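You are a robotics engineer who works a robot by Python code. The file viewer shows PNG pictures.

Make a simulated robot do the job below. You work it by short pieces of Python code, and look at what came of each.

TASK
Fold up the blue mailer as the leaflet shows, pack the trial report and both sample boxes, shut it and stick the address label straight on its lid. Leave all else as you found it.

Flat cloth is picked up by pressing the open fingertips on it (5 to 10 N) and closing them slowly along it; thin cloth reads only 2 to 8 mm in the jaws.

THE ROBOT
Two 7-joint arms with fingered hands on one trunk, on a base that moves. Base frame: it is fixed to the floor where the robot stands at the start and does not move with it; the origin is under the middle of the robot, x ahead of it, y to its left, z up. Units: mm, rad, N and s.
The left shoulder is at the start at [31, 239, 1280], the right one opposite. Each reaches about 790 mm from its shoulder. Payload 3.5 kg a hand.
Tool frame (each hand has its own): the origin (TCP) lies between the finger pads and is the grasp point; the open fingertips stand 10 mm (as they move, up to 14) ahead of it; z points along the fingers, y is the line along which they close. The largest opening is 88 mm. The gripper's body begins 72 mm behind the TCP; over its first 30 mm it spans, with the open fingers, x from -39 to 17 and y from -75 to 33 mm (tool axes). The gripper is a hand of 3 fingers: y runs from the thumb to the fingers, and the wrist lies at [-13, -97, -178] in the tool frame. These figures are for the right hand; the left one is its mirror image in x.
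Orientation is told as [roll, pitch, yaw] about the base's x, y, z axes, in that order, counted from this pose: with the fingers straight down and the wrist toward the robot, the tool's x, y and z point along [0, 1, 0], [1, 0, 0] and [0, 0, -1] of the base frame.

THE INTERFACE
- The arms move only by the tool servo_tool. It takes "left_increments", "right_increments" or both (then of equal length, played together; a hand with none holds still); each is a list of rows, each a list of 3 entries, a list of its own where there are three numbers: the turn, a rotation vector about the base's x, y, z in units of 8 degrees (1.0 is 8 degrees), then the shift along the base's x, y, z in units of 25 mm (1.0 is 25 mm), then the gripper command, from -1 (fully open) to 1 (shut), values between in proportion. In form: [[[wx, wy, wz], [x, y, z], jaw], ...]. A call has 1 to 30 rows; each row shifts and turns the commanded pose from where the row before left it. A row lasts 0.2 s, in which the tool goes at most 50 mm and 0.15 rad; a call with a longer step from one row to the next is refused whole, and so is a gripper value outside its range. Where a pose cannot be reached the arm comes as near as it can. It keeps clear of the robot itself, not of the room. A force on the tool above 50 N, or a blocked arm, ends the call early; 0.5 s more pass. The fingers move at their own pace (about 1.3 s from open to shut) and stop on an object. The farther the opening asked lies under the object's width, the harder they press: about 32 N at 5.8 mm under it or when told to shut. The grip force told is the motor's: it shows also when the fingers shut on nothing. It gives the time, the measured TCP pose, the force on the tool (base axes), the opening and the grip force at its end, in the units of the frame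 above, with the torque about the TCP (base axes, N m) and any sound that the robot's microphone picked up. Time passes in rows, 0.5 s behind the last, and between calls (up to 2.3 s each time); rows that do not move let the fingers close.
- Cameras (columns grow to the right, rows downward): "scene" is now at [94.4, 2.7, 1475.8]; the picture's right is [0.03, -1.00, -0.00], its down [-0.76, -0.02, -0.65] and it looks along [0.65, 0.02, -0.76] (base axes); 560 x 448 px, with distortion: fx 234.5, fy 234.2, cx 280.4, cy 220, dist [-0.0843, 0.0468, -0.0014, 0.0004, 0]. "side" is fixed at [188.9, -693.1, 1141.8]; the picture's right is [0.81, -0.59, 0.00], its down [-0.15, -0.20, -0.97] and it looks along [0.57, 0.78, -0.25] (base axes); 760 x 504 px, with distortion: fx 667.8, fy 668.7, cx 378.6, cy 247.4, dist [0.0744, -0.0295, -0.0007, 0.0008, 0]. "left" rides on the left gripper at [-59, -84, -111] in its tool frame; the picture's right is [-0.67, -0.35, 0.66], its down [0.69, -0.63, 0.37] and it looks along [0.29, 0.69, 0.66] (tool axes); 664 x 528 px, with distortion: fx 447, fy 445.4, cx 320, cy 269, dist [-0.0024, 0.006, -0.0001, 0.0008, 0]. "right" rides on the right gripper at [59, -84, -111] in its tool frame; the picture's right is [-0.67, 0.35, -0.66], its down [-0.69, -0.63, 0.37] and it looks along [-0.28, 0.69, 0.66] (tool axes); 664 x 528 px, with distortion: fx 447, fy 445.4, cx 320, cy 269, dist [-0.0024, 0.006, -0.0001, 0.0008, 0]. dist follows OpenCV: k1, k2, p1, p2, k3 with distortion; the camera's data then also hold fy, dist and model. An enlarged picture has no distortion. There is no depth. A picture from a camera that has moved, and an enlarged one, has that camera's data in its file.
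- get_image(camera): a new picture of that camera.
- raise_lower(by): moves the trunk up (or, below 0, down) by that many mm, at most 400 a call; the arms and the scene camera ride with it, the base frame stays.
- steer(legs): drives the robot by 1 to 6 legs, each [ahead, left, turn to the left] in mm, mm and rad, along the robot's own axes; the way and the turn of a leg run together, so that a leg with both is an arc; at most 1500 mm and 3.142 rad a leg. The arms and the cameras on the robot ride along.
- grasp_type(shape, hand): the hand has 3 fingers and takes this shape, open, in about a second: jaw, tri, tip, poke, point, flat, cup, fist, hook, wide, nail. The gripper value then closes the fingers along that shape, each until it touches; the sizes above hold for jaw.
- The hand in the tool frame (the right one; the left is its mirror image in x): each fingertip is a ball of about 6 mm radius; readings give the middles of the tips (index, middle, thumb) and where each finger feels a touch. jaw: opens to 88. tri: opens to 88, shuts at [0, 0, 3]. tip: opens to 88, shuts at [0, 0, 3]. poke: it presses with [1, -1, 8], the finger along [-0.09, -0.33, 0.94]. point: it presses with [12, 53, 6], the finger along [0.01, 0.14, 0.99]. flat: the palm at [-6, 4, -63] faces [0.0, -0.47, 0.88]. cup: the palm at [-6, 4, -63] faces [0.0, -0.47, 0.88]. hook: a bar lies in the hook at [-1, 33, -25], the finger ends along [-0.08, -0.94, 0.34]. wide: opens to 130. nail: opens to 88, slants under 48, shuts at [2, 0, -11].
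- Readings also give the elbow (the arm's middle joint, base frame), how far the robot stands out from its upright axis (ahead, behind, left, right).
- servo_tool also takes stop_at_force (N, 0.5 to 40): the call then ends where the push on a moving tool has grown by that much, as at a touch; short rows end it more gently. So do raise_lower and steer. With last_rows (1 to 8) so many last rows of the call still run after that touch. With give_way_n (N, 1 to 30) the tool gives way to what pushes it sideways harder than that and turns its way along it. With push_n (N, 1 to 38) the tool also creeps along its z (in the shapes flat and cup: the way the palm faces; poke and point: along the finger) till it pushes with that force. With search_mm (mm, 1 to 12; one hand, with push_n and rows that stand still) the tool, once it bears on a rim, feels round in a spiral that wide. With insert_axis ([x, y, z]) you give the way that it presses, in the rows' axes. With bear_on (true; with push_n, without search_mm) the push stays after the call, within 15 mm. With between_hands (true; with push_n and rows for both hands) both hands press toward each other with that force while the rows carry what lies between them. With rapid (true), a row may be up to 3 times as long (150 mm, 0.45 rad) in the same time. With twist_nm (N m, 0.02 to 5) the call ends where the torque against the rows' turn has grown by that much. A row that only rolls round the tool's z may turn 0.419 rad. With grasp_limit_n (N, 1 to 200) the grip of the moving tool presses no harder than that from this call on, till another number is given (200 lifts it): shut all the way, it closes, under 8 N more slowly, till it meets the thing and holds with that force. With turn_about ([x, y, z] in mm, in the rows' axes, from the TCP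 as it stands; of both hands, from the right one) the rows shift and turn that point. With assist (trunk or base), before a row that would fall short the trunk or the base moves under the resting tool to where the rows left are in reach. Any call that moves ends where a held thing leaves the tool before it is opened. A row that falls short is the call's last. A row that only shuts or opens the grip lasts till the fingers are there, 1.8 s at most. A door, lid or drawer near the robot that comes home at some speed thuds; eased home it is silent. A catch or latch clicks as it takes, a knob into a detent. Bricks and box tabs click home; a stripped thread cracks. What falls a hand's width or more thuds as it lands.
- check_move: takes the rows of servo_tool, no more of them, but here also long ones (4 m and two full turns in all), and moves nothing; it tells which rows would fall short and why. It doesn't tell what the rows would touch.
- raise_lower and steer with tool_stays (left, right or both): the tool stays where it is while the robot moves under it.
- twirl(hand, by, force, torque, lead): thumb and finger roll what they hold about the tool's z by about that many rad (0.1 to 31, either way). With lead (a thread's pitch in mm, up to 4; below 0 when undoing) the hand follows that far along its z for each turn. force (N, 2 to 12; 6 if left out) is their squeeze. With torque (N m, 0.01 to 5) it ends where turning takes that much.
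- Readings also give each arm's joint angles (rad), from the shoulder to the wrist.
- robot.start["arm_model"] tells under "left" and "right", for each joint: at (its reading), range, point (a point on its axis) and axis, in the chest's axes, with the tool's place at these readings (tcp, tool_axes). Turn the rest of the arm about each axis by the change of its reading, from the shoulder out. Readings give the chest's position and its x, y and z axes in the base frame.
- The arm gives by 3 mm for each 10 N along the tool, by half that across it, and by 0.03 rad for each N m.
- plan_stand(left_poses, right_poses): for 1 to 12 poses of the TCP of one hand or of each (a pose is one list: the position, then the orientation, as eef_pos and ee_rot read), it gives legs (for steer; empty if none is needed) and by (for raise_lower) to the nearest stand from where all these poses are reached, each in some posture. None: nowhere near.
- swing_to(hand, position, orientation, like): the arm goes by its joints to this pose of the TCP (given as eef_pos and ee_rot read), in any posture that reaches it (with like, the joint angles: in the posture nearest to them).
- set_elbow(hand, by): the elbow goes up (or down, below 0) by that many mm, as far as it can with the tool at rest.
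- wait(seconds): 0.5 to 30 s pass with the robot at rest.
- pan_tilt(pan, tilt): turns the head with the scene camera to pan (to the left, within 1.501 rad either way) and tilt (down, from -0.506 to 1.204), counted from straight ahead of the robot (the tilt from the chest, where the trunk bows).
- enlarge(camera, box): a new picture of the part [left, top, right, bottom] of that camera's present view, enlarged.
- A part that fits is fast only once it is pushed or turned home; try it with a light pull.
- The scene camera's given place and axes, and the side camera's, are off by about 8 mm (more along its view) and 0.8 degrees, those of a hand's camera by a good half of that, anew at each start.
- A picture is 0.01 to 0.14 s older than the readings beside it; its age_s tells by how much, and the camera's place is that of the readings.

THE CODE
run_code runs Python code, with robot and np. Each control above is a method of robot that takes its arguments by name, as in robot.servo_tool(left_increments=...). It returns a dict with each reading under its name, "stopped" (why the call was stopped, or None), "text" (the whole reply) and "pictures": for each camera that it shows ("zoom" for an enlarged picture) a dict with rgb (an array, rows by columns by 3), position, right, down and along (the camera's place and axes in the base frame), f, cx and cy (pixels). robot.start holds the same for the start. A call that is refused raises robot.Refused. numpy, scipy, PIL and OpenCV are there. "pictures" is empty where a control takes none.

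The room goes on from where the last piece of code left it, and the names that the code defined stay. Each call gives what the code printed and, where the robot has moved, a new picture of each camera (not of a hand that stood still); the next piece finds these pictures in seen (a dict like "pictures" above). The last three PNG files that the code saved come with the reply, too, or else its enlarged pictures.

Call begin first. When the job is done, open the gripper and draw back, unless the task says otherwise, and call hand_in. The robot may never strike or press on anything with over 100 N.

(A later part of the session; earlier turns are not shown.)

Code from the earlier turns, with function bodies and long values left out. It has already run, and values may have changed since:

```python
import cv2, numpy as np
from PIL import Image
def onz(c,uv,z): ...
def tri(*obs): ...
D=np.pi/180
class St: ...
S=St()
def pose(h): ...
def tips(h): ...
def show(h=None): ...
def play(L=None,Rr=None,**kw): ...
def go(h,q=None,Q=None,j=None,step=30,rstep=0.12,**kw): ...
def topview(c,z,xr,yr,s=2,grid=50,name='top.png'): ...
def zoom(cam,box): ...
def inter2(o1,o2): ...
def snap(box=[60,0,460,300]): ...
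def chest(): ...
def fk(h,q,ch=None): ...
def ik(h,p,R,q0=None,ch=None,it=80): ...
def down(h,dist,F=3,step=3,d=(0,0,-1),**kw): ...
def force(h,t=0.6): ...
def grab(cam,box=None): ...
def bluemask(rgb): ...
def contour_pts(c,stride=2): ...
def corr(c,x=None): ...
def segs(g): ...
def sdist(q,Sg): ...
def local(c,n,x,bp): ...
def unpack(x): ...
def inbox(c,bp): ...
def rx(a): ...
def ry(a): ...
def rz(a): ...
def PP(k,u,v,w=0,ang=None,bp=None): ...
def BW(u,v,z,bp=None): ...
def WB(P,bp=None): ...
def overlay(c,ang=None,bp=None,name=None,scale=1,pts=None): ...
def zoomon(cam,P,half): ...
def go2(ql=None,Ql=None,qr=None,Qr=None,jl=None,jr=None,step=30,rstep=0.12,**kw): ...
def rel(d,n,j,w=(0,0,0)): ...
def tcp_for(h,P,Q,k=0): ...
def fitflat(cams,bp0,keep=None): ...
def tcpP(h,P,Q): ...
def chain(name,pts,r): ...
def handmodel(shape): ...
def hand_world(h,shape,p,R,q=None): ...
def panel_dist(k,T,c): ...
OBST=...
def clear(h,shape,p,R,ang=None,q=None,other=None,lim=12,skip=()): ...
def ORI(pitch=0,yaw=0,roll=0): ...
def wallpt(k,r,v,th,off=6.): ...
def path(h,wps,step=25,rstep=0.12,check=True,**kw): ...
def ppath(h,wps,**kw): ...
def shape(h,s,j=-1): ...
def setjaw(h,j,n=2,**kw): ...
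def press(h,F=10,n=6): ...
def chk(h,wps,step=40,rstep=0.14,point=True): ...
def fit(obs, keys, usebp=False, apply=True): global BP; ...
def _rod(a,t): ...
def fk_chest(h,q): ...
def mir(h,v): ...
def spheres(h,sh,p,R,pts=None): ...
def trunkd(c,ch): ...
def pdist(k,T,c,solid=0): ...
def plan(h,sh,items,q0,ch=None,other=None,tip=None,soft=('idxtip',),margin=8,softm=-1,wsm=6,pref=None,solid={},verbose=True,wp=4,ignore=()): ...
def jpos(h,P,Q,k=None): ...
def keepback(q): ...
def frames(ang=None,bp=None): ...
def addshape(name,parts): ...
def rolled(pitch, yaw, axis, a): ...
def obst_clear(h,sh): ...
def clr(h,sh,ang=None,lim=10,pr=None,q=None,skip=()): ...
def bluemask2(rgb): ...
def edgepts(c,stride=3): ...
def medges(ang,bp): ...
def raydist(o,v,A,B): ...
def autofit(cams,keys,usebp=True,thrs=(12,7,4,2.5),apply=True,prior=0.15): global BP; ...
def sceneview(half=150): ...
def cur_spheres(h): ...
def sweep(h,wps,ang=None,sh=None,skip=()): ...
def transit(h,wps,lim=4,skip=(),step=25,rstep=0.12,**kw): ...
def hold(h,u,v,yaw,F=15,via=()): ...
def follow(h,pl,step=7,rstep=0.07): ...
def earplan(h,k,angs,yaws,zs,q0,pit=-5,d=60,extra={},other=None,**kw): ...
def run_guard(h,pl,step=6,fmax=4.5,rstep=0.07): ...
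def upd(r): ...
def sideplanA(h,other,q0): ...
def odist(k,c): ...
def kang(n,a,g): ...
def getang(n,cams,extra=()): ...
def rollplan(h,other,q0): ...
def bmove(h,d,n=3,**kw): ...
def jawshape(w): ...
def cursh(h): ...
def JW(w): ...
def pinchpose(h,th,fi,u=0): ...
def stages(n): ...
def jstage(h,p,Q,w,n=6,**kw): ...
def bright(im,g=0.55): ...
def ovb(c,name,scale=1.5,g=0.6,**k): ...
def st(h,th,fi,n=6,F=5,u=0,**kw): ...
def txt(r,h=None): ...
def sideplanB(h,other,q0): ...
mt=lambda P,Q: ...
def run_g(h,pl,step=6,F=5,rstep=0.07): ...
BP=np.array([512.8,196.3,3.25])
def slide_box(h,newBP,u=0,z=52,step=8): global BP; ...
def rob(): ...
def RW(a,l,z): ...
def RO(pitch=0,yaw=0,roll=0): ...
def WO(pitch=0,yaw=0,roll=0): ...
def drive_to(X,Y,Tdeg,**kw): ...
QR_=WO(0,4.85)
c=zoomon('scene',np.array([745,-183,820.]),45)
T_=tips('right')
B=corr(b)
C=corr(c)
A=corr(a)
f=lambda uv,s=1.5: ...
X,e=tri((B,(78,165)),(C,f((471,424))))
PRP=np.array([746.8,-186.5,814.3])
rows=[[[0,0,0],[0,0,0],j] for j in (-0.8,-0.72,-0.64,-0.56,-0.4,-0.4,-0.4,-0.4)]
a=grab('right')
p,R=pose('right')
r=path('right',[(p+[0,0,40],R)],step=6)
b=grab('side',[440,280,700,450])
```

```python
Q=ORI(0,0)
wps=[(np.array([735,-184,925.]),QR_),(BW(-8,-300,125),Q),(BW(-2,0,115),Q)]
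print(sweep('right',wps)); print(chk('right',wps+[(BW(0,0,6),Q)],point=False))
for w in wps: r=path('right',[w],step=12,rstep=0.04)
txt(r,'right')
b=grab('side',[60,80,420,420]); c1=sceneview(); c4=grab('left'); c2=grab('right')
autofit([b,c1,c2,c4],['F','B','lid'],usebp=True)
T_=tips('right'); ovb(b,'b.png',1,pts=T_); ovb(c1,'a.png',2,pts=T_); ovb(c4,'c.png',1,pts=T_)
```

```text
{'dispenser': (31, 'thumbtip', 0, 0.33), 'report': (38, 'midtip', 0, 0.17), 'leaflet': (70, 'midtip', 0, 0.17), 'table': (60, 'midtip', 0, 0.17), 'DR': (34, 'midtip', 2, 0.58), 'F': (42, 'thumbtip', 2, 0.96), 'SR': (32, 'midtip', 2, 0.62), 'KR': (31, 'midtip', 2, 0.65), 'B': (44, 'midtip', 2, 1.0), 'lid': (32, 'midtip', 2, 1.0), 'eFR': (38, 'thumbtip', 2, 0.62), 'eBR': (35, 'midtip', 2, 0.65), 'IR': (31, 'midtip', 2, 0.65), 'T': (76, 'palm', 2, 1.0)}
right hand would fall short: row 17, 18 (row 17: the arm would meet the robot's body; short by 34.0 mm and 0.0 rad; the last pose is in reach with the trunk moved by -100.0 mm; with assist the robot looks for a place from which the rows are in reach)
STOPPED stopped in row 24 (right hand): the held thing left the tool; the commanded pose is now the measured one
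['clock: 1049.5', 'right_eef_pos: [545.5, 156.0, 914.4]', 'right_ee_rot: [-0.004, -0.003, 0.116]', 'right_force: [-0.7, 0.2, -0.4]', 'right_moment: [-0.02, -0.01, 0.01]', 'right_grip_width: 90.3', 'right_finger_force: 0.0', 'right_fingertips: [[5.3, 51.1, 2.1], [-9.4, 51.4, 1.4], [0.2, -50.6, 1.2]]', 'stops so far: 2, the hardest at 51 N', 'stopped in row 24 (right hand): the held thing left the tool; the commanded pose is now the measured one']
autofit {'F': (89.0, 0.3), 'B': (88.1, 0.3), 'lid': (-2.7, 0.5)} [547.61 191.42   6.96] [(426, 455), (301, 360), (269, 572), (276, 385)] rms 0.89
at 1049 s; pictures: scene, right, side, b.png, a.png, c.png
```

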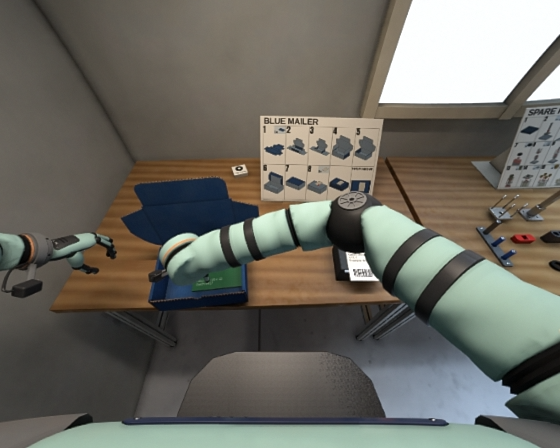

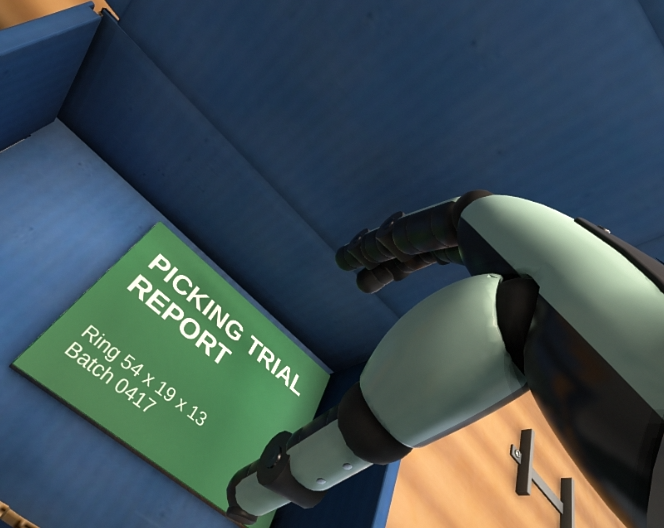

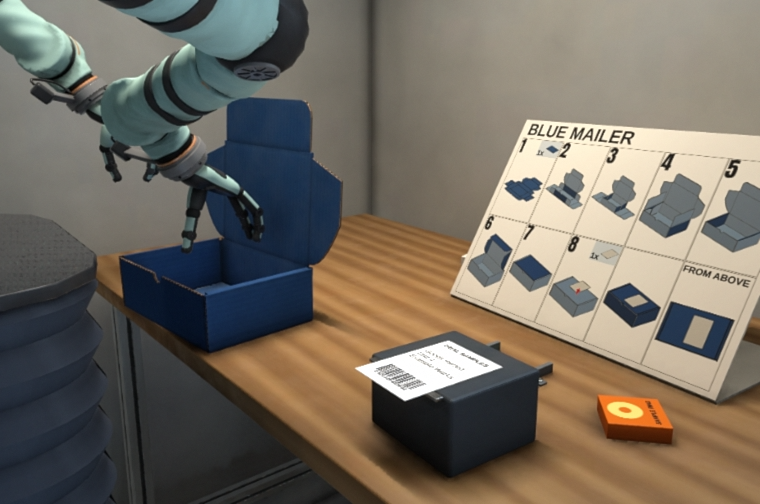

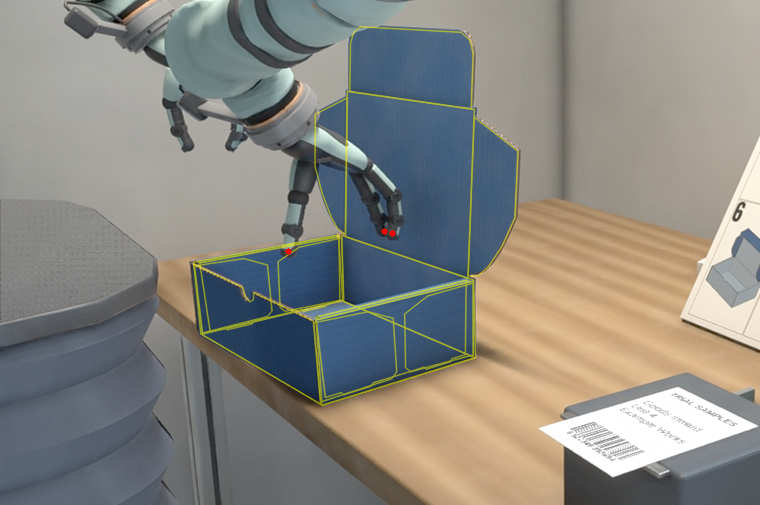

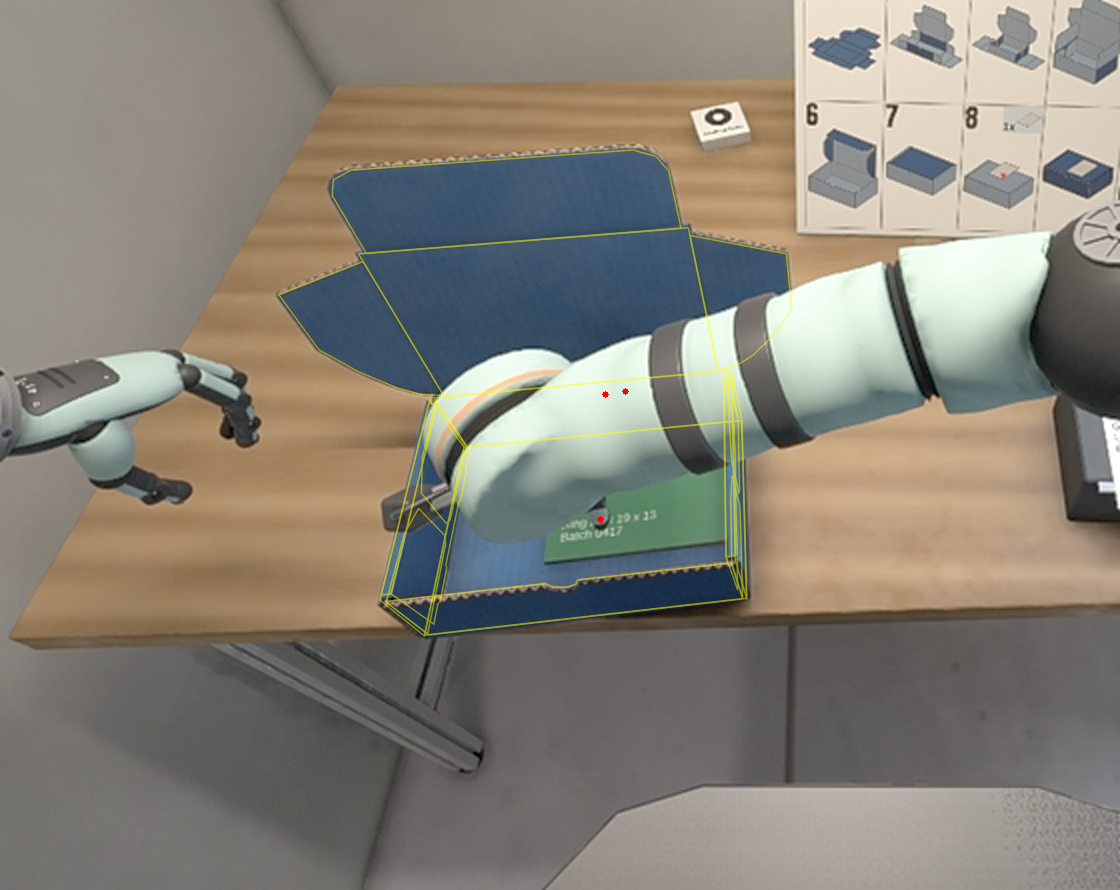

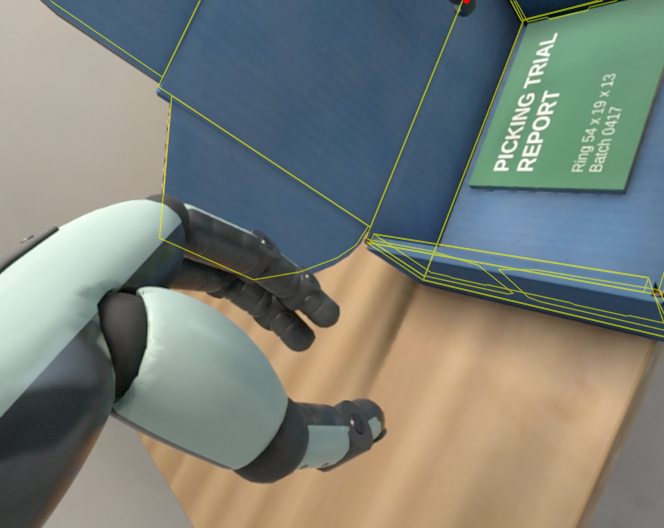

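```python
L=corr(c4); print([np.round(WB(onz(L,uv,809)),1) for uv in [(470,185),(625,189),(527,27)]])
Rc=corr(c2); print([np.round(WB(onz(Rc,uv,809)),1) for uv in [(160,222),(11,365),(329,375)]])
p,R=pose('right'); path('right',[(p+[-5,0,25],R)])
shape('right','jaw')
transit('right',[(BW(-20,-290,160),ORI(0,10)),(np.array([640,-330,960.]),WO(0,30))])
a=grab('right'); c=zoomon('scene',np.array([750,-348,818.]),30)
Image.fromarray(c['rgb']).save('c.png')
```

```text
[array([65.4, 40.4,  9. ]), array([-37.3,  38.8,   9. ]), array([  68.6, -102.9,    9. ])]
[array([70.3, 36. ,  9. ]), array([-34.4,  35.2,   9. ]), array([  72.3, -110. ,    9. ])]
min clearance [('lid', (43, 'midtip', 0, 0.09)), ('DR', (45, 'midtip', 0, 0.32))]
at 1056 s; pictures: scene, right, side, c.png
```

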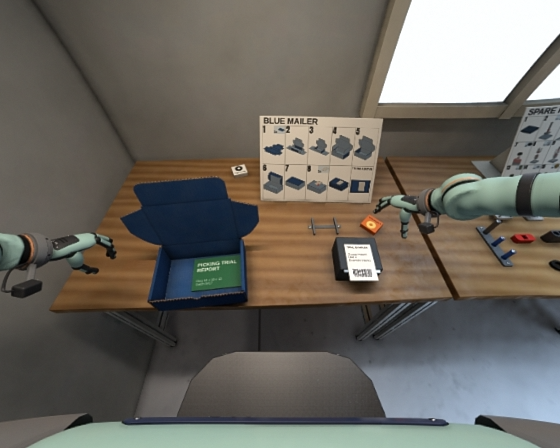

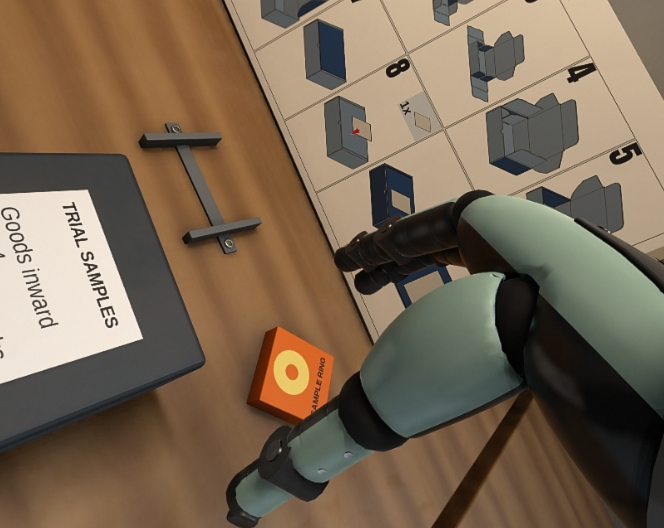

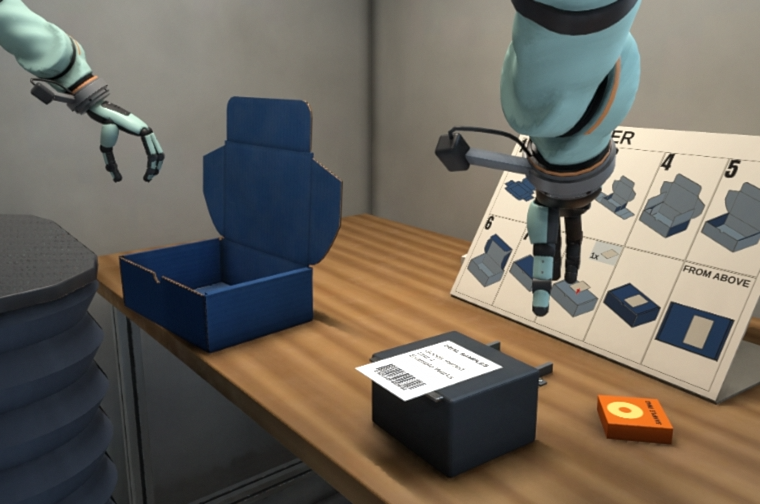

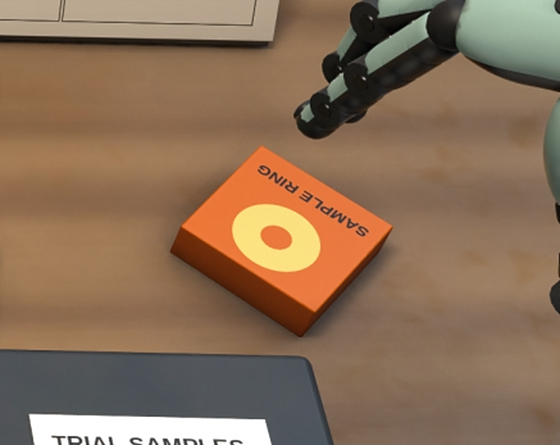

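```python
C=corr(c); A=corr(a)
PO=np.array([onz(C,uv,818) for uv in [(262,147),(392,228),(312,311),(181,228)]]); print(np.round(PO,1),PO.mean(0))
print([np.round(onz(A,uv,818),1) for uv in [(278,326),(334,355),(270,370)]])
d=PO[0]-PO[1]+PO[3]-PO[2]; yo=np.degrees(np.arctan2(d[1],d[0])); print(yo)
OBST.pop('report',None); OBST['riser']=([710,-245,800],[785,-122,815])
Q=WO(0,yo); po=PO.mean(0)+[1,-3,0]
transit('right',[(np.array([po[0],po[1],850]),Q)])
a=grab('right'); b=grab('side',[540,310,720,460]); T_=tips('right')
overlay(a,name='a.png',pts=np.vstack([PO,T_])); overlay(b,name='b.png',pts=np.vstack([PO,T_]))
```

```text
[[ 789.5 -349.1  818. ]
 [ 749.3 -389.   818. ]
 [ 710.  -348.5  818. ]
 [ 748.7 -308.5  818. ]] [ 749.39 -348.78  818.  ]
[array([ 750.6, -311.2,  818. ]), array([ 792.1, -350. ,  818. ]), array([ 727.9, -337.3,  818. ])]
45.353058822106476
min clearance [('table', (41, 'idxtip', 0, 1.0)), ('dispenser', (56, 'thumbtip', 0, 0.54))]
at 1058 s; pictures: scene, right, side, a.png, b.png
```

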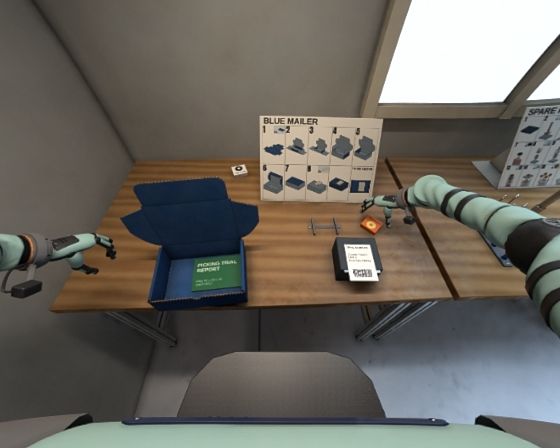

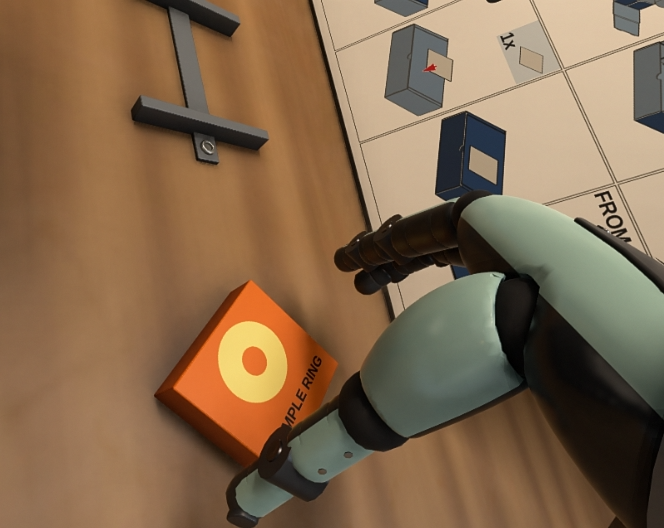

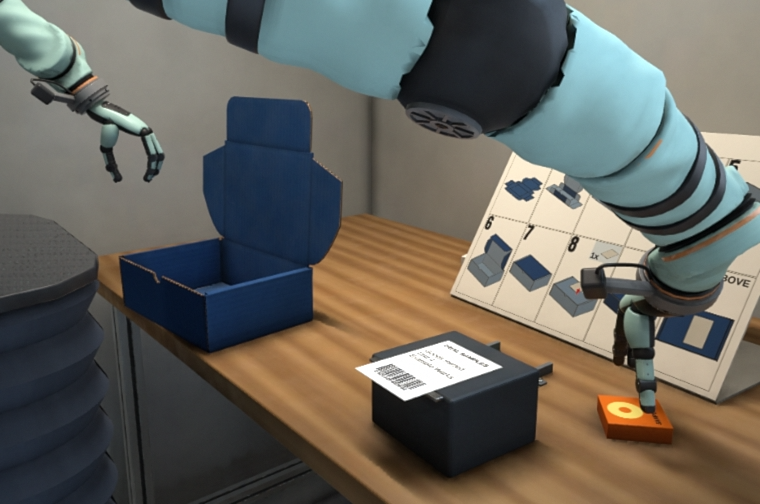

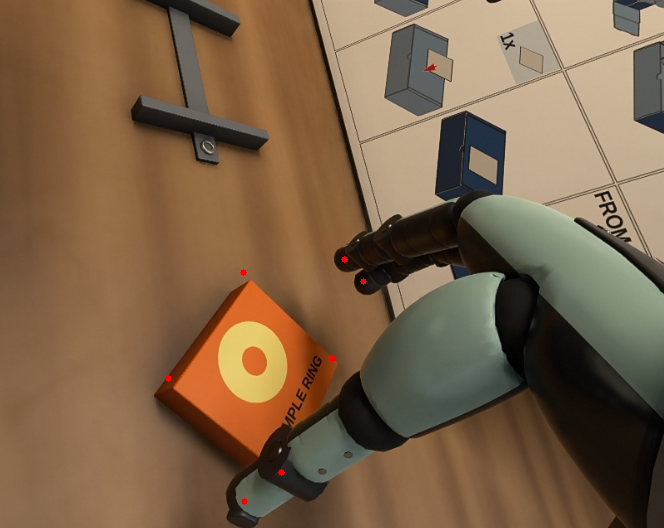

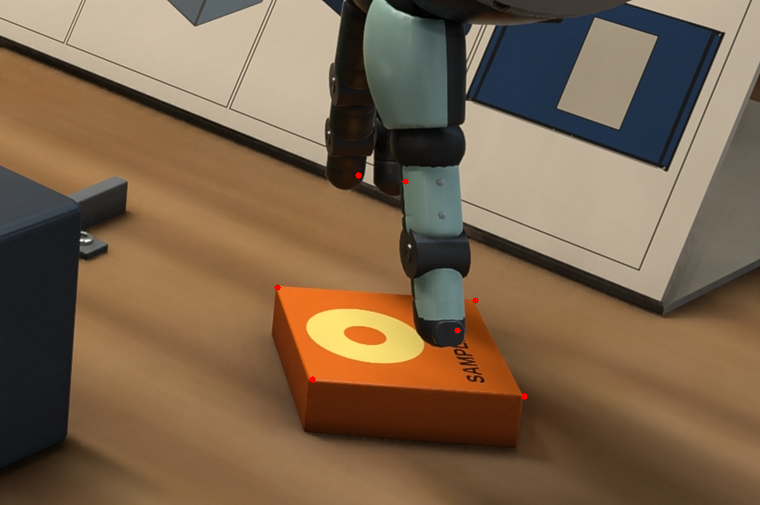

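```python
p,R=pose('right'); tgt=np.array([po[0]+1.5,po[1],812.0])
r=path('right',[(tgt,Q)],step=5,stop_at_force=3); print(r['right_eef_pos'],r['right_force'])
r=play(None,[[[0,0,0],[0,0,0],j] for j in (JW(76),JW(68),JW(62),JW(56),JW(45),JW(45),JW(45))],grasp_limit_n=22); txt(r,'right')
p,R=pose('right'); r=path('right',[(p+[0,0,15],R),(p+[-15,0,120],R)],step=15); txt(r,'right')
for yaw in (0,30,90):
    Qp=ORI(0,yaw); wps=[(BW(-5,-290,140),ORI(0,max(yaw,30))),(BW(10,-48,120),Qp),(BW(15,-48,21),Qp)]
    print(yaw,chk('right',wps,point=False)[:120],{k:v for k,v in sweep('right',wps).items() if v[0]<25})
```

```text
[752.9, -354.2, 813.7] [-0.7, 0.0, 0.7]
['clock: 1064.0', 'right_eef_pos: [753.1, -354.0, 813.2]', 'right_ee_rot: [-0.007, -0.009, 0.793]', 'right_force: [-0.4, -0.5, 0.3]', 'right_mean force: [0.1, 0.09, 0.03]', 'right_moment: [0.02, -0.01, 0.01]', 'right_grip_width: 49.4', 'right_finger_force: 22.3', 'right_fingertips: [[5.1, 32.0, 3.0], [-8.7, 32.7, 2.8], [0.4, -32.0, 2.1]]', 'right_touch: [[4.7, 28.8, 3.6], [-8.6, 28.6, 3.2], [0.3, -28.8, 3.4]]', 'stops so far: 2, the hardest at 51 N']
['clock: 1066.4', 'right_eef_pos: [736.5, -353.0, 931.9]', 'right_ee_rot: [-0.007, -0.009, 0.793]', 'right_force: [0.3, -0.6, -1.6]', 'right_moment: [0.01, 0.01, 0.02]', 'right_grip_width: 49.4', 'right_finger_force: 22.4', 'right_fingertips: [[5.1, 32.0, 3.0], [-8.7, 32.7, 2.8], [0.4, -32.0, 2.1]]', 'right_touch: [[5.0, 28.9, 3.1], [-8.7, 28.4, 2.8], [-0.2, -29.7, 2.5]]', 'stops so far: 2, the hardest at 51 N']
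0 every row is in reach {'floor': (9, 'idxtip', 2, 1.0), 'table': (12, 'idxtip', 2, 1.0)}
30 every row is in reach {'floor': (9, 'idxtip', 2, 1.0), 'table': (12, 'idxtip', 2, 1.0)}
90 every row is in reach {'DR': (16, 'forearm', 2, 1.0), 'KR': (20, 'thenar', 2, 1.0), 'IR': (20, 'thenar', 2, 1.0), 'lid': (21, 'flange', 2, 1.0), 'floor': (9, 'idxtip', 2, 1.0), 'table': (12, 'idxtip', 2, 1.0)}
at 1066 s; pictures: scene, right, side
```

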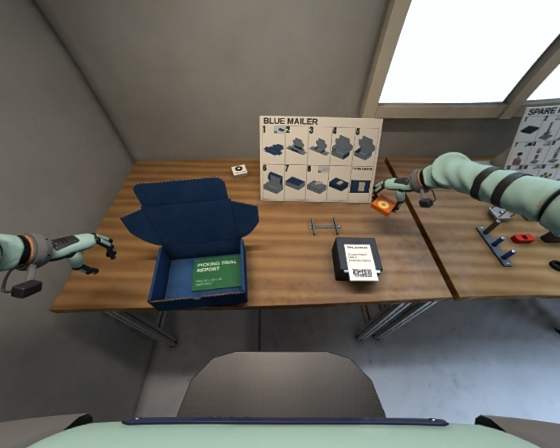

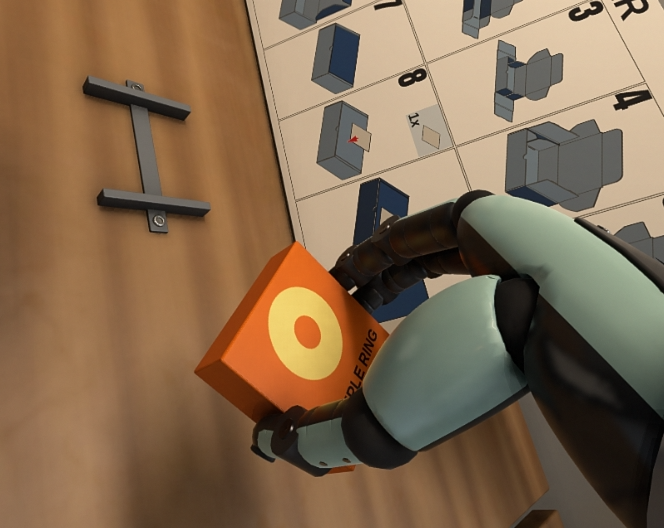

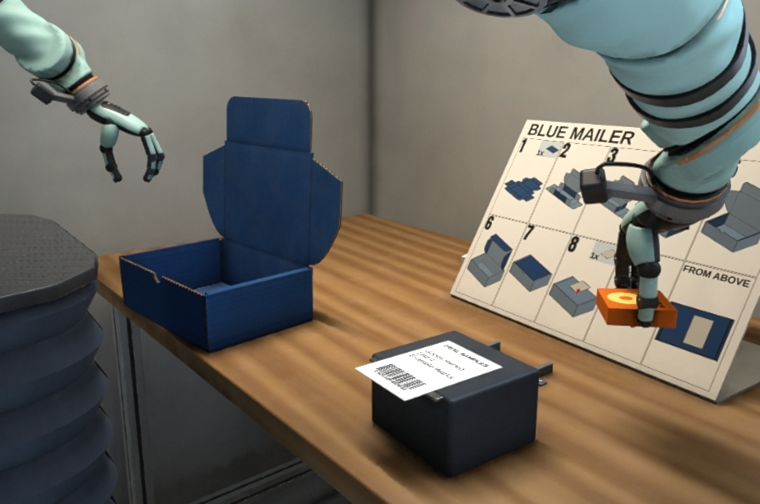

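```python
Qp=ORI(0,0)
wps=[(np.array([620,-200,945.]),ORI(0,20)),(BW(-5,-200,135),ORI(0,8)),(BW(12,-50,118),Qp),(BW(15,-50,34),Qp)]
for w in wps:
    r=path('right',[w],step=20,rstep=0.07)
    if r.get('stopped'): raise RuntimeError
r=down('right',16,F=2.5,step=1.5); print(np.round(WB(r['right_eef_pos']),1),r['right_force'],r['right_grip_width'])
a=grab('right')
```

```text
STOPPED stopped in row 10 (right hand): the force on the tool changed by as much as was asked; the commanded pose now lies on the row's line, as far along as the tool got
[ 13.1 -49.5  23.2] [-0.3, -0.3, -0.9] 48.7
at 1079 s; pictures: scene, right, side
```

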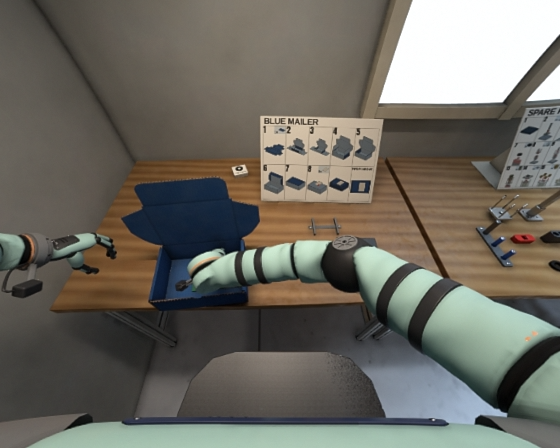

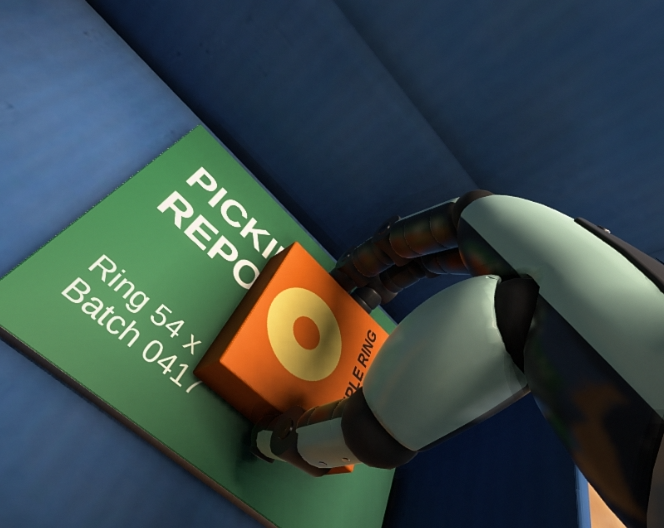

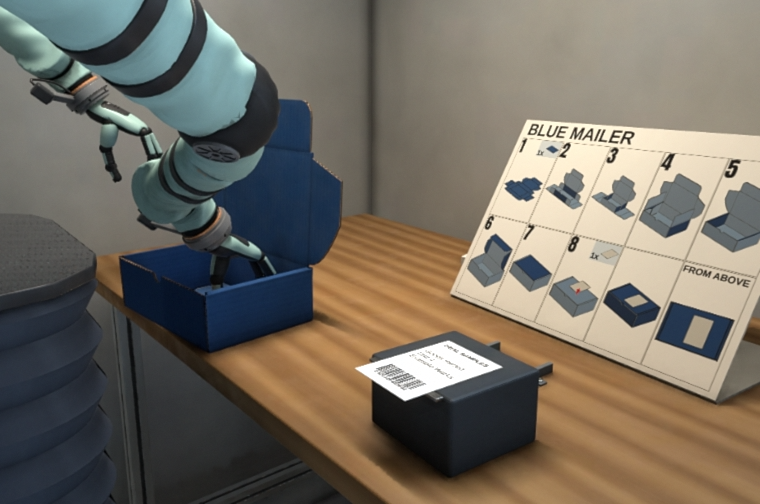

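```python
setjaw('right',JW(72),3,grasp_limit_n=200)
path('right',[(BW(10,-50,120),Qp)],step=15)
transit('right',[(BW(-10,-117,135),ORI(0,50)),(BW(0,-117,130),ORI(0,90))])
c=zoomon('scene',np.array([1000,110,818.]),32); Image.fromarray(c['rgb']).resize((1120,896)).save('a.png')
b=grab('side',[0,180,260,352]); Image.fromarray(bright(b['rgb'],0.7)).save('b.png')
d=grab('scene',[160,330,400,448]); Image.fromarray(bright(d['rgb'],0.7)).save('c.png'); print(d['rgb'].shape,b['rgb'].shape)
```

```text
min clearance [('lid', (27, 'midtip', 0, 0.08)), ('B', (44, 'midtip', 0, 0.08))]
(445, 560, 3) (505, 760, 3)
at 1086 s; pictures: scene, right, side, a.png, b.png, c.png
```

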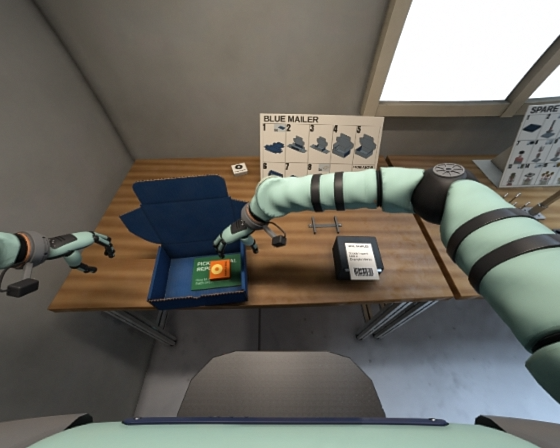

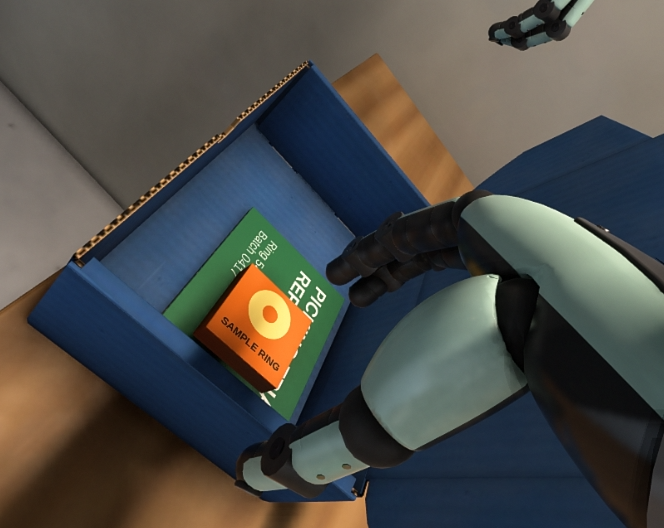

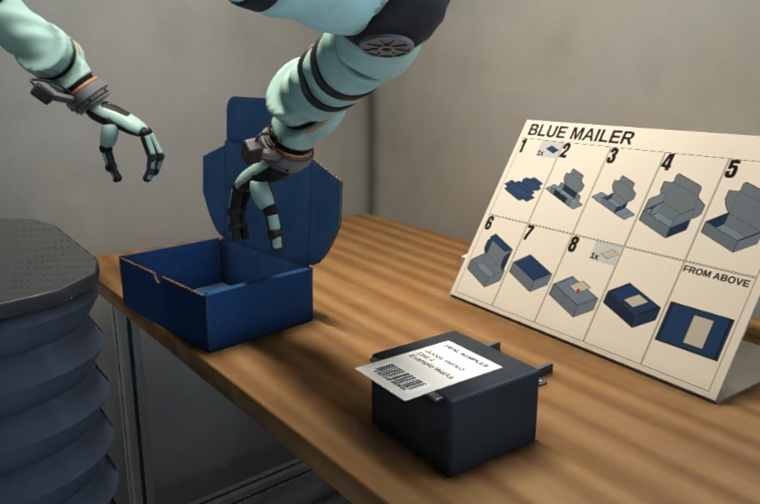

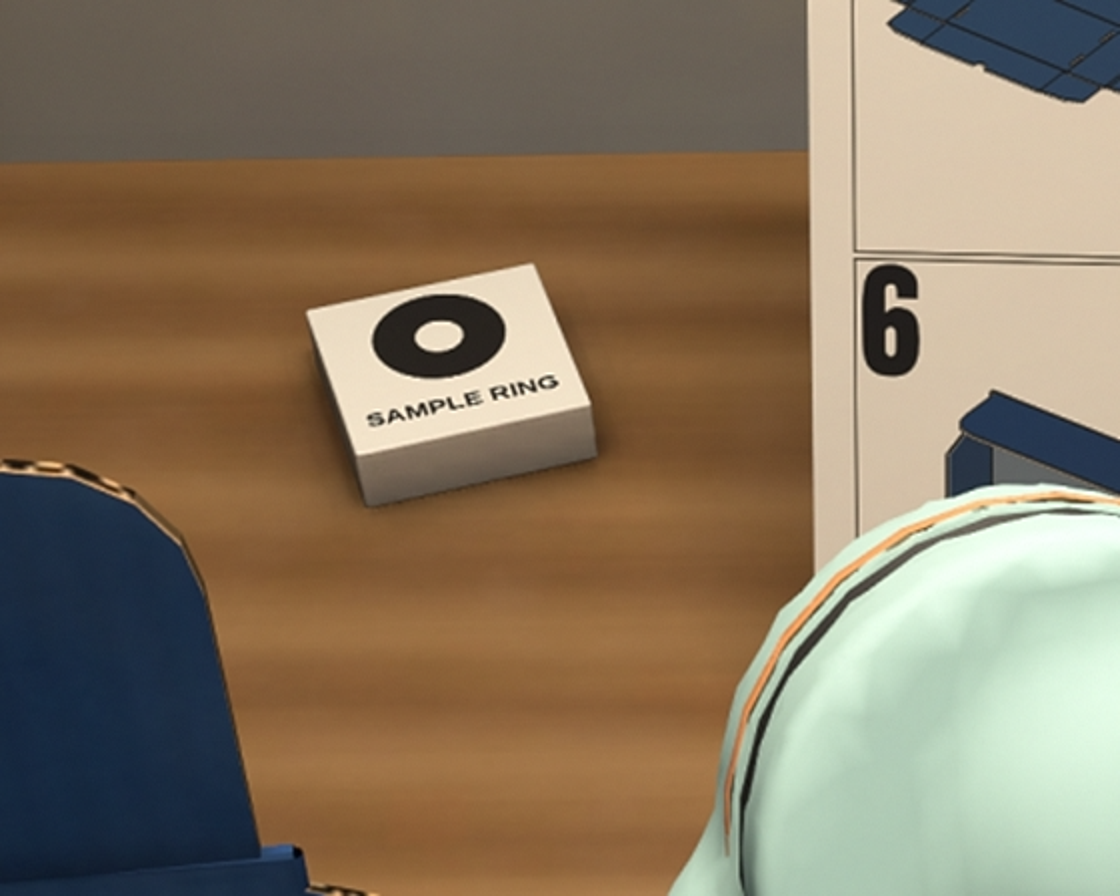

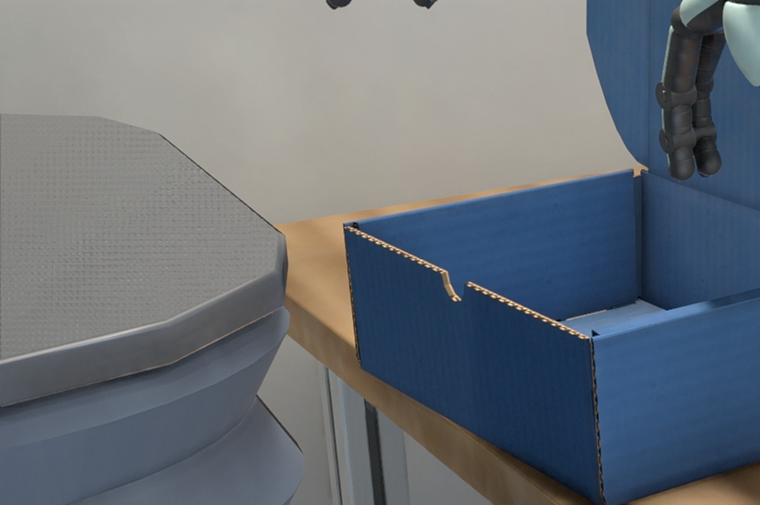

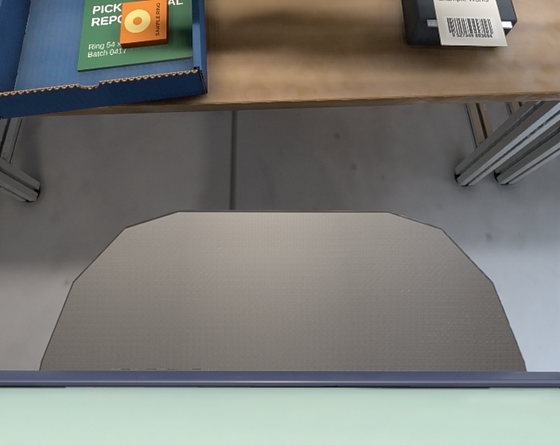

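```python
C=corr(c); f=lambda uv,s=2:(np.array(uv)+0.5)/s-0.5
PWB=np.array([onz(C,f(uv),818) for uv in [(306,311),(533,264),(590,404),(355,456)]]); print(np.round(PWB,1),PWB.mean(0))
d_=PWB[0]-PWB[3]+PWB[1]-PWB[2]; print('yaw',np.degrees(np.arctan2(d_[1],d_[0])))
print('back edge',onz(C,f((400,158)),800))
Dd=corr(d); B=corr(b)
for u1,u2 in [((180,211),(160,134)),((388,211),(283,235)),((125,229),(105,116)),((441,229),(277,273)),((492,282),(168,322))]:
    X,e=tri((Dd,u1),(B,u2)); print(np.round(X-np.r_[rob()[:2],0],1),np.round(e,1))
print(S.last['chest position'],S.last['stands out'])
Cs=corr({**seen['scene'],'cam':'scene'})
print('table left',onz(Cs,(51,309),800),onz(Cs,(133,161),800),'legs',onz(Cs,(176,345),0),onz(Cs,(357,338),0))
for yaw,pit in [(-15,-20),(18,-20),(-72,0),(-10,-35)]:
    print(yaw,pit,robot.plan_stand(left_poses=[[1035,145,812,0,pit*D,yaw*D]])['text'][:300])
```

```text
[[1052.8  180.4  818. ]
 [1072.   126.6  818. ]
 [1018.2  107.5  818. ]
 [ 998.5  161.4  818. ]] [1035.37  143.97  818.  ]
yaw 19.44115640153043
back edge [1139.92  170.48  800.  ]
[169.   80.1 986.9] [0.8 0.8]
[169.5 -78.1 986.9] [0.6 0.6]
[157.8 119.4 987.6] [1.7 1.7]
[ 158.1 -116.3  987. ] [0.8 0.8]
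[ 125.5 -146.1  987.9] [0.6 0.6]
[145.3, -31.8, 1247.9] [480.0, 263.0, 594.0, 315.0]
table left [450.02 599.83 800.  ] [1111.99  643.76  800.  ] legs [505.65 553.01   0.  ] [ 550.55 -474.73    0.  ]
-15 -20 legs: [[75.0, -75.0, 0.0], [0.0, 0.0, -0.262]]
by: -300.0
18 -20 legs: [[75.0, -75.0, 0.0], [0.0, 0.0, -0.262]]
by: -300.0
-72 0 legs: [[225.0, -75.0, 0.0], [0.0, 0.0, -0.262]]
by: -200.0
-10 -35 legs: [[150.0, 0.0, 0.0]]
by: -200.0
at 1086 s; pictures: scene, side
```

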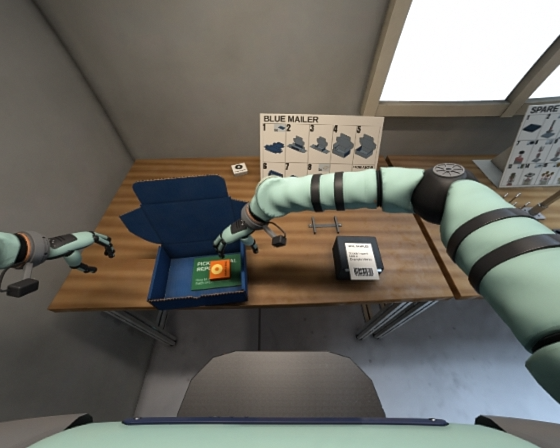

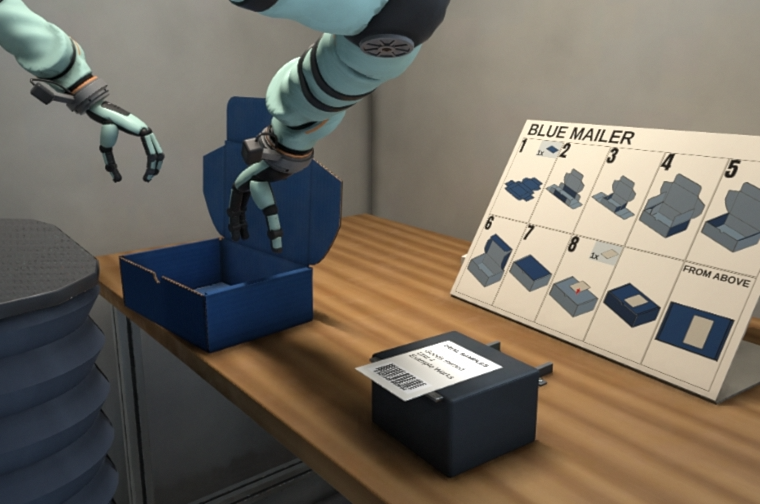

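```python
transit('right',[(BW(-15,-200,170),ORI(0,60)),(np.array([560,-330,990.]),WO(0,15))])
b=grab('side',[60,80,420,420]); c1=sceneview(); c4=grab('left')
autofit([b,c1,c4],['F','B','lid'],usebp=True)
h='left'; Q=ORI(0,-90)
setjaw(h,JW(36),1)
wps=[(BW(-15,140,150),ORI(0,-60)),(BW(8,116.7,125),Q)]
print(sweep(h,wps+[(BW(8,116.7,52),Q)]))
nb=np.array([556,-22,2.5]); print(chk(h,wps+[(BW(8,116.7,52),Q),(BW(8,116.7,52,bp=nb),WO(0,-87.5))],point=False))
```

```text
min clearance [('KR', (55, 'midtip', 0, 0.12)), ('IR', (55, 'midtip', 0, 0.12))]
autofit {'F': (89.1, 0.3), 'B': (86.8, 0.3), 'lid': (-0.9, 0.4)} [547.37 191.54   7.05] [(498, 514), (442, 556), (267, 369)] rms 0.8
{'lid': (54, 'palm', 2, 1.0), 'DL': (30, 'flange', 2, 1.0), 'F': (75, 'idx', 2, 1.0), 'T': (64, 'palm', 1, 1.0), 'SL': (13, 'thumbtip', 2, 0.71), 'KL': (13, 'idxtip', 2, 0.57), 'IL': (13, 'idxtip', 2, 0.57), 'eFL': (18, 'idxtip', 2, 1.0), 'eBL': (16, 'thumbtip', 2, 0.86), 'wall': (98, 'upper', 0, 1.0), 'B': (58, 'mid', 2, 1.0), 'floor': (40, 'idxtip', 2, 1.0), 'table': (43, 'idxtip', 2, 1.0)}
every row is in reach
at 1092 s; pictures: scene, right, left, side, 1320_zoom.png, 1322_zoom.png
```

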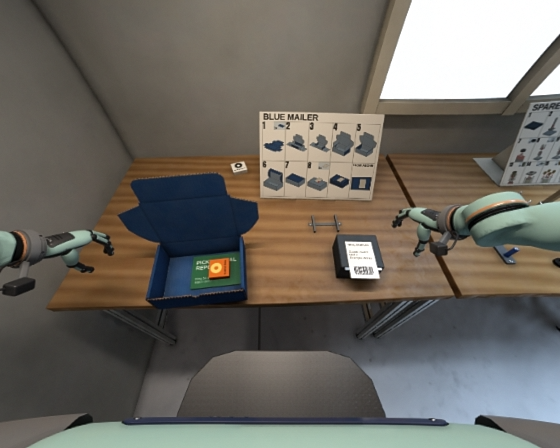

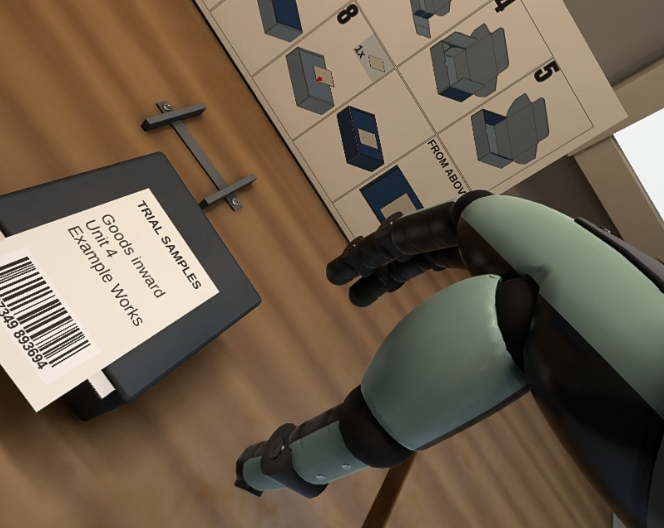

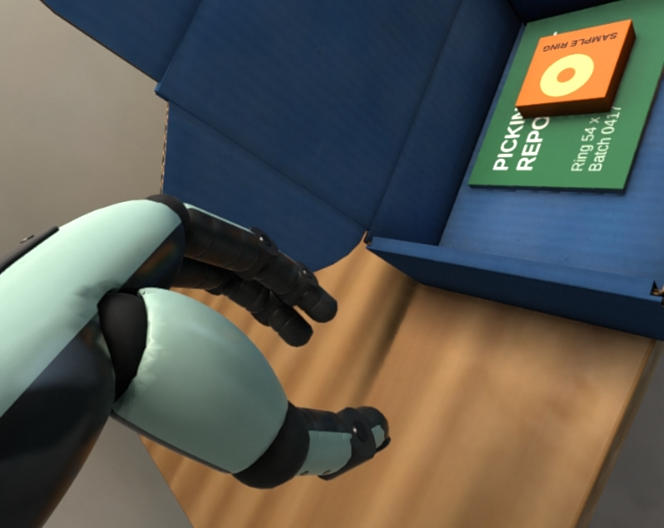

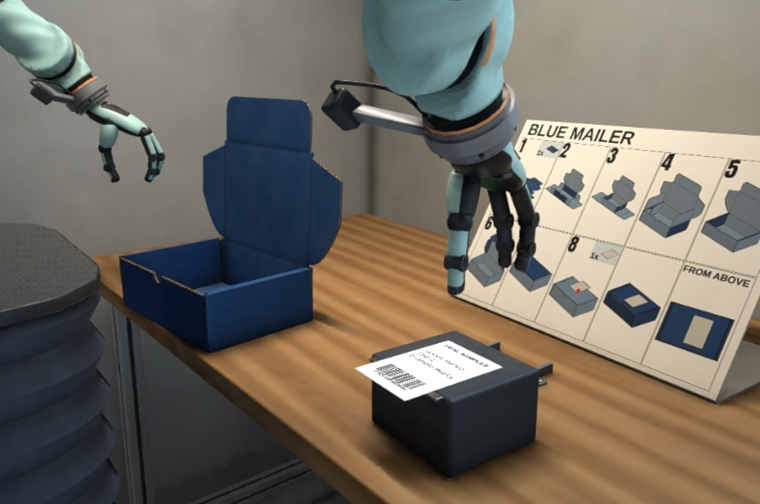

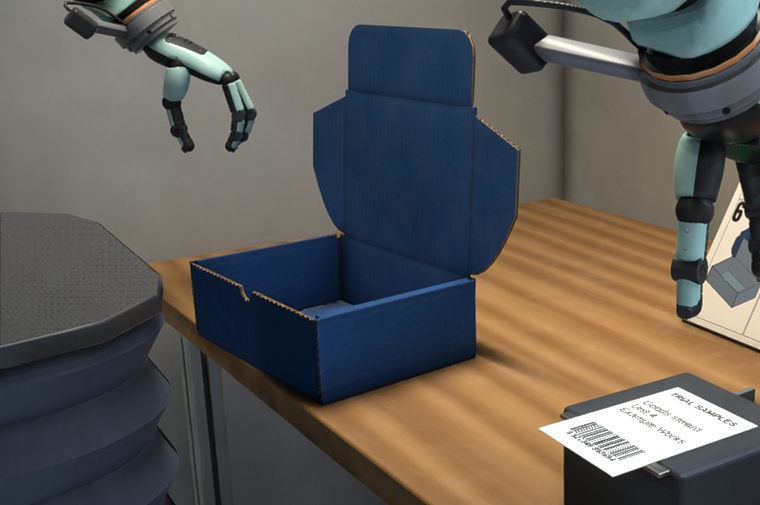

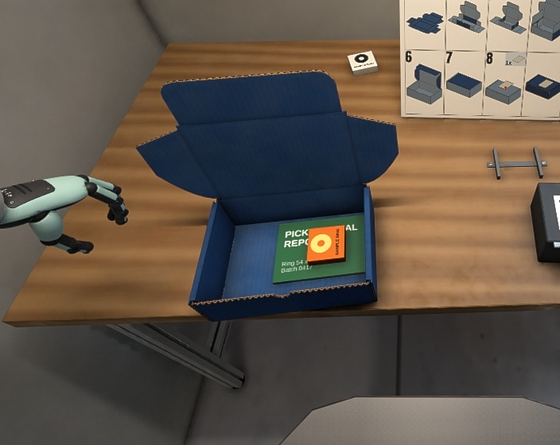

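```python
transit(h,[(BW(-15,140,150),ORI(0,-60)),(BW(14,116.7,125),Q)])
r=path(h,[(BW(14,116.7,50),Q)],step=10,stop_at_force=4)
r=setjaw(h,JW(1),5,grasp_limit_n=28); print('grip',r[h+'_grip_width'],r[h+'_force'])
def shift_held(h,nb,step=7):
    global BP
    p,R=pose(h); b_=WB(p); nb=np.array(nb,float)
    r=path(h,[(BW(*b_,bp=nb),rz(nb[2]-BP[2])@R)],step=step,rstep=0.02,stop_at_force=10); print('F',r[h+'_force'],r[h+'_moment']); BP=nb; return r
def refit(keys=('F','B','lid'),cams=('left',),box=(60,80,500,420),names=('b.png','a.png')):
    b=grab('side',box); c1=sceneview(); cs=[b,c1]+[grab(k) for k in cams]
    autofit(cs,list(keys),usebp=True); ovb(b,names[0],1); ovb(c1,names[1],1.5); return cs
shift_held(h,(556,90,3)); cs=refit()
```

```text
min clearance [('KL', (43, 'idxtip', 1, 1.0)), ('IL', (43, 'idxtip', 1, 1.0))]
grip 2.2 [-1.4, -0.7, 0.7]
F [0.8, 1.3, 1.9] [-0.03, 0.0, 0.02]
autofit {'F': (89.0, 0.2), 'B': (86.5, 0.3), 'lid': (-0.3, 0.4)} [556.05  91.87   3.74] [(493, 526), (395, 529), (436, 576)] rms 0.85
at 1106 s; pictures: scene, left, side, b.png, a.png
```

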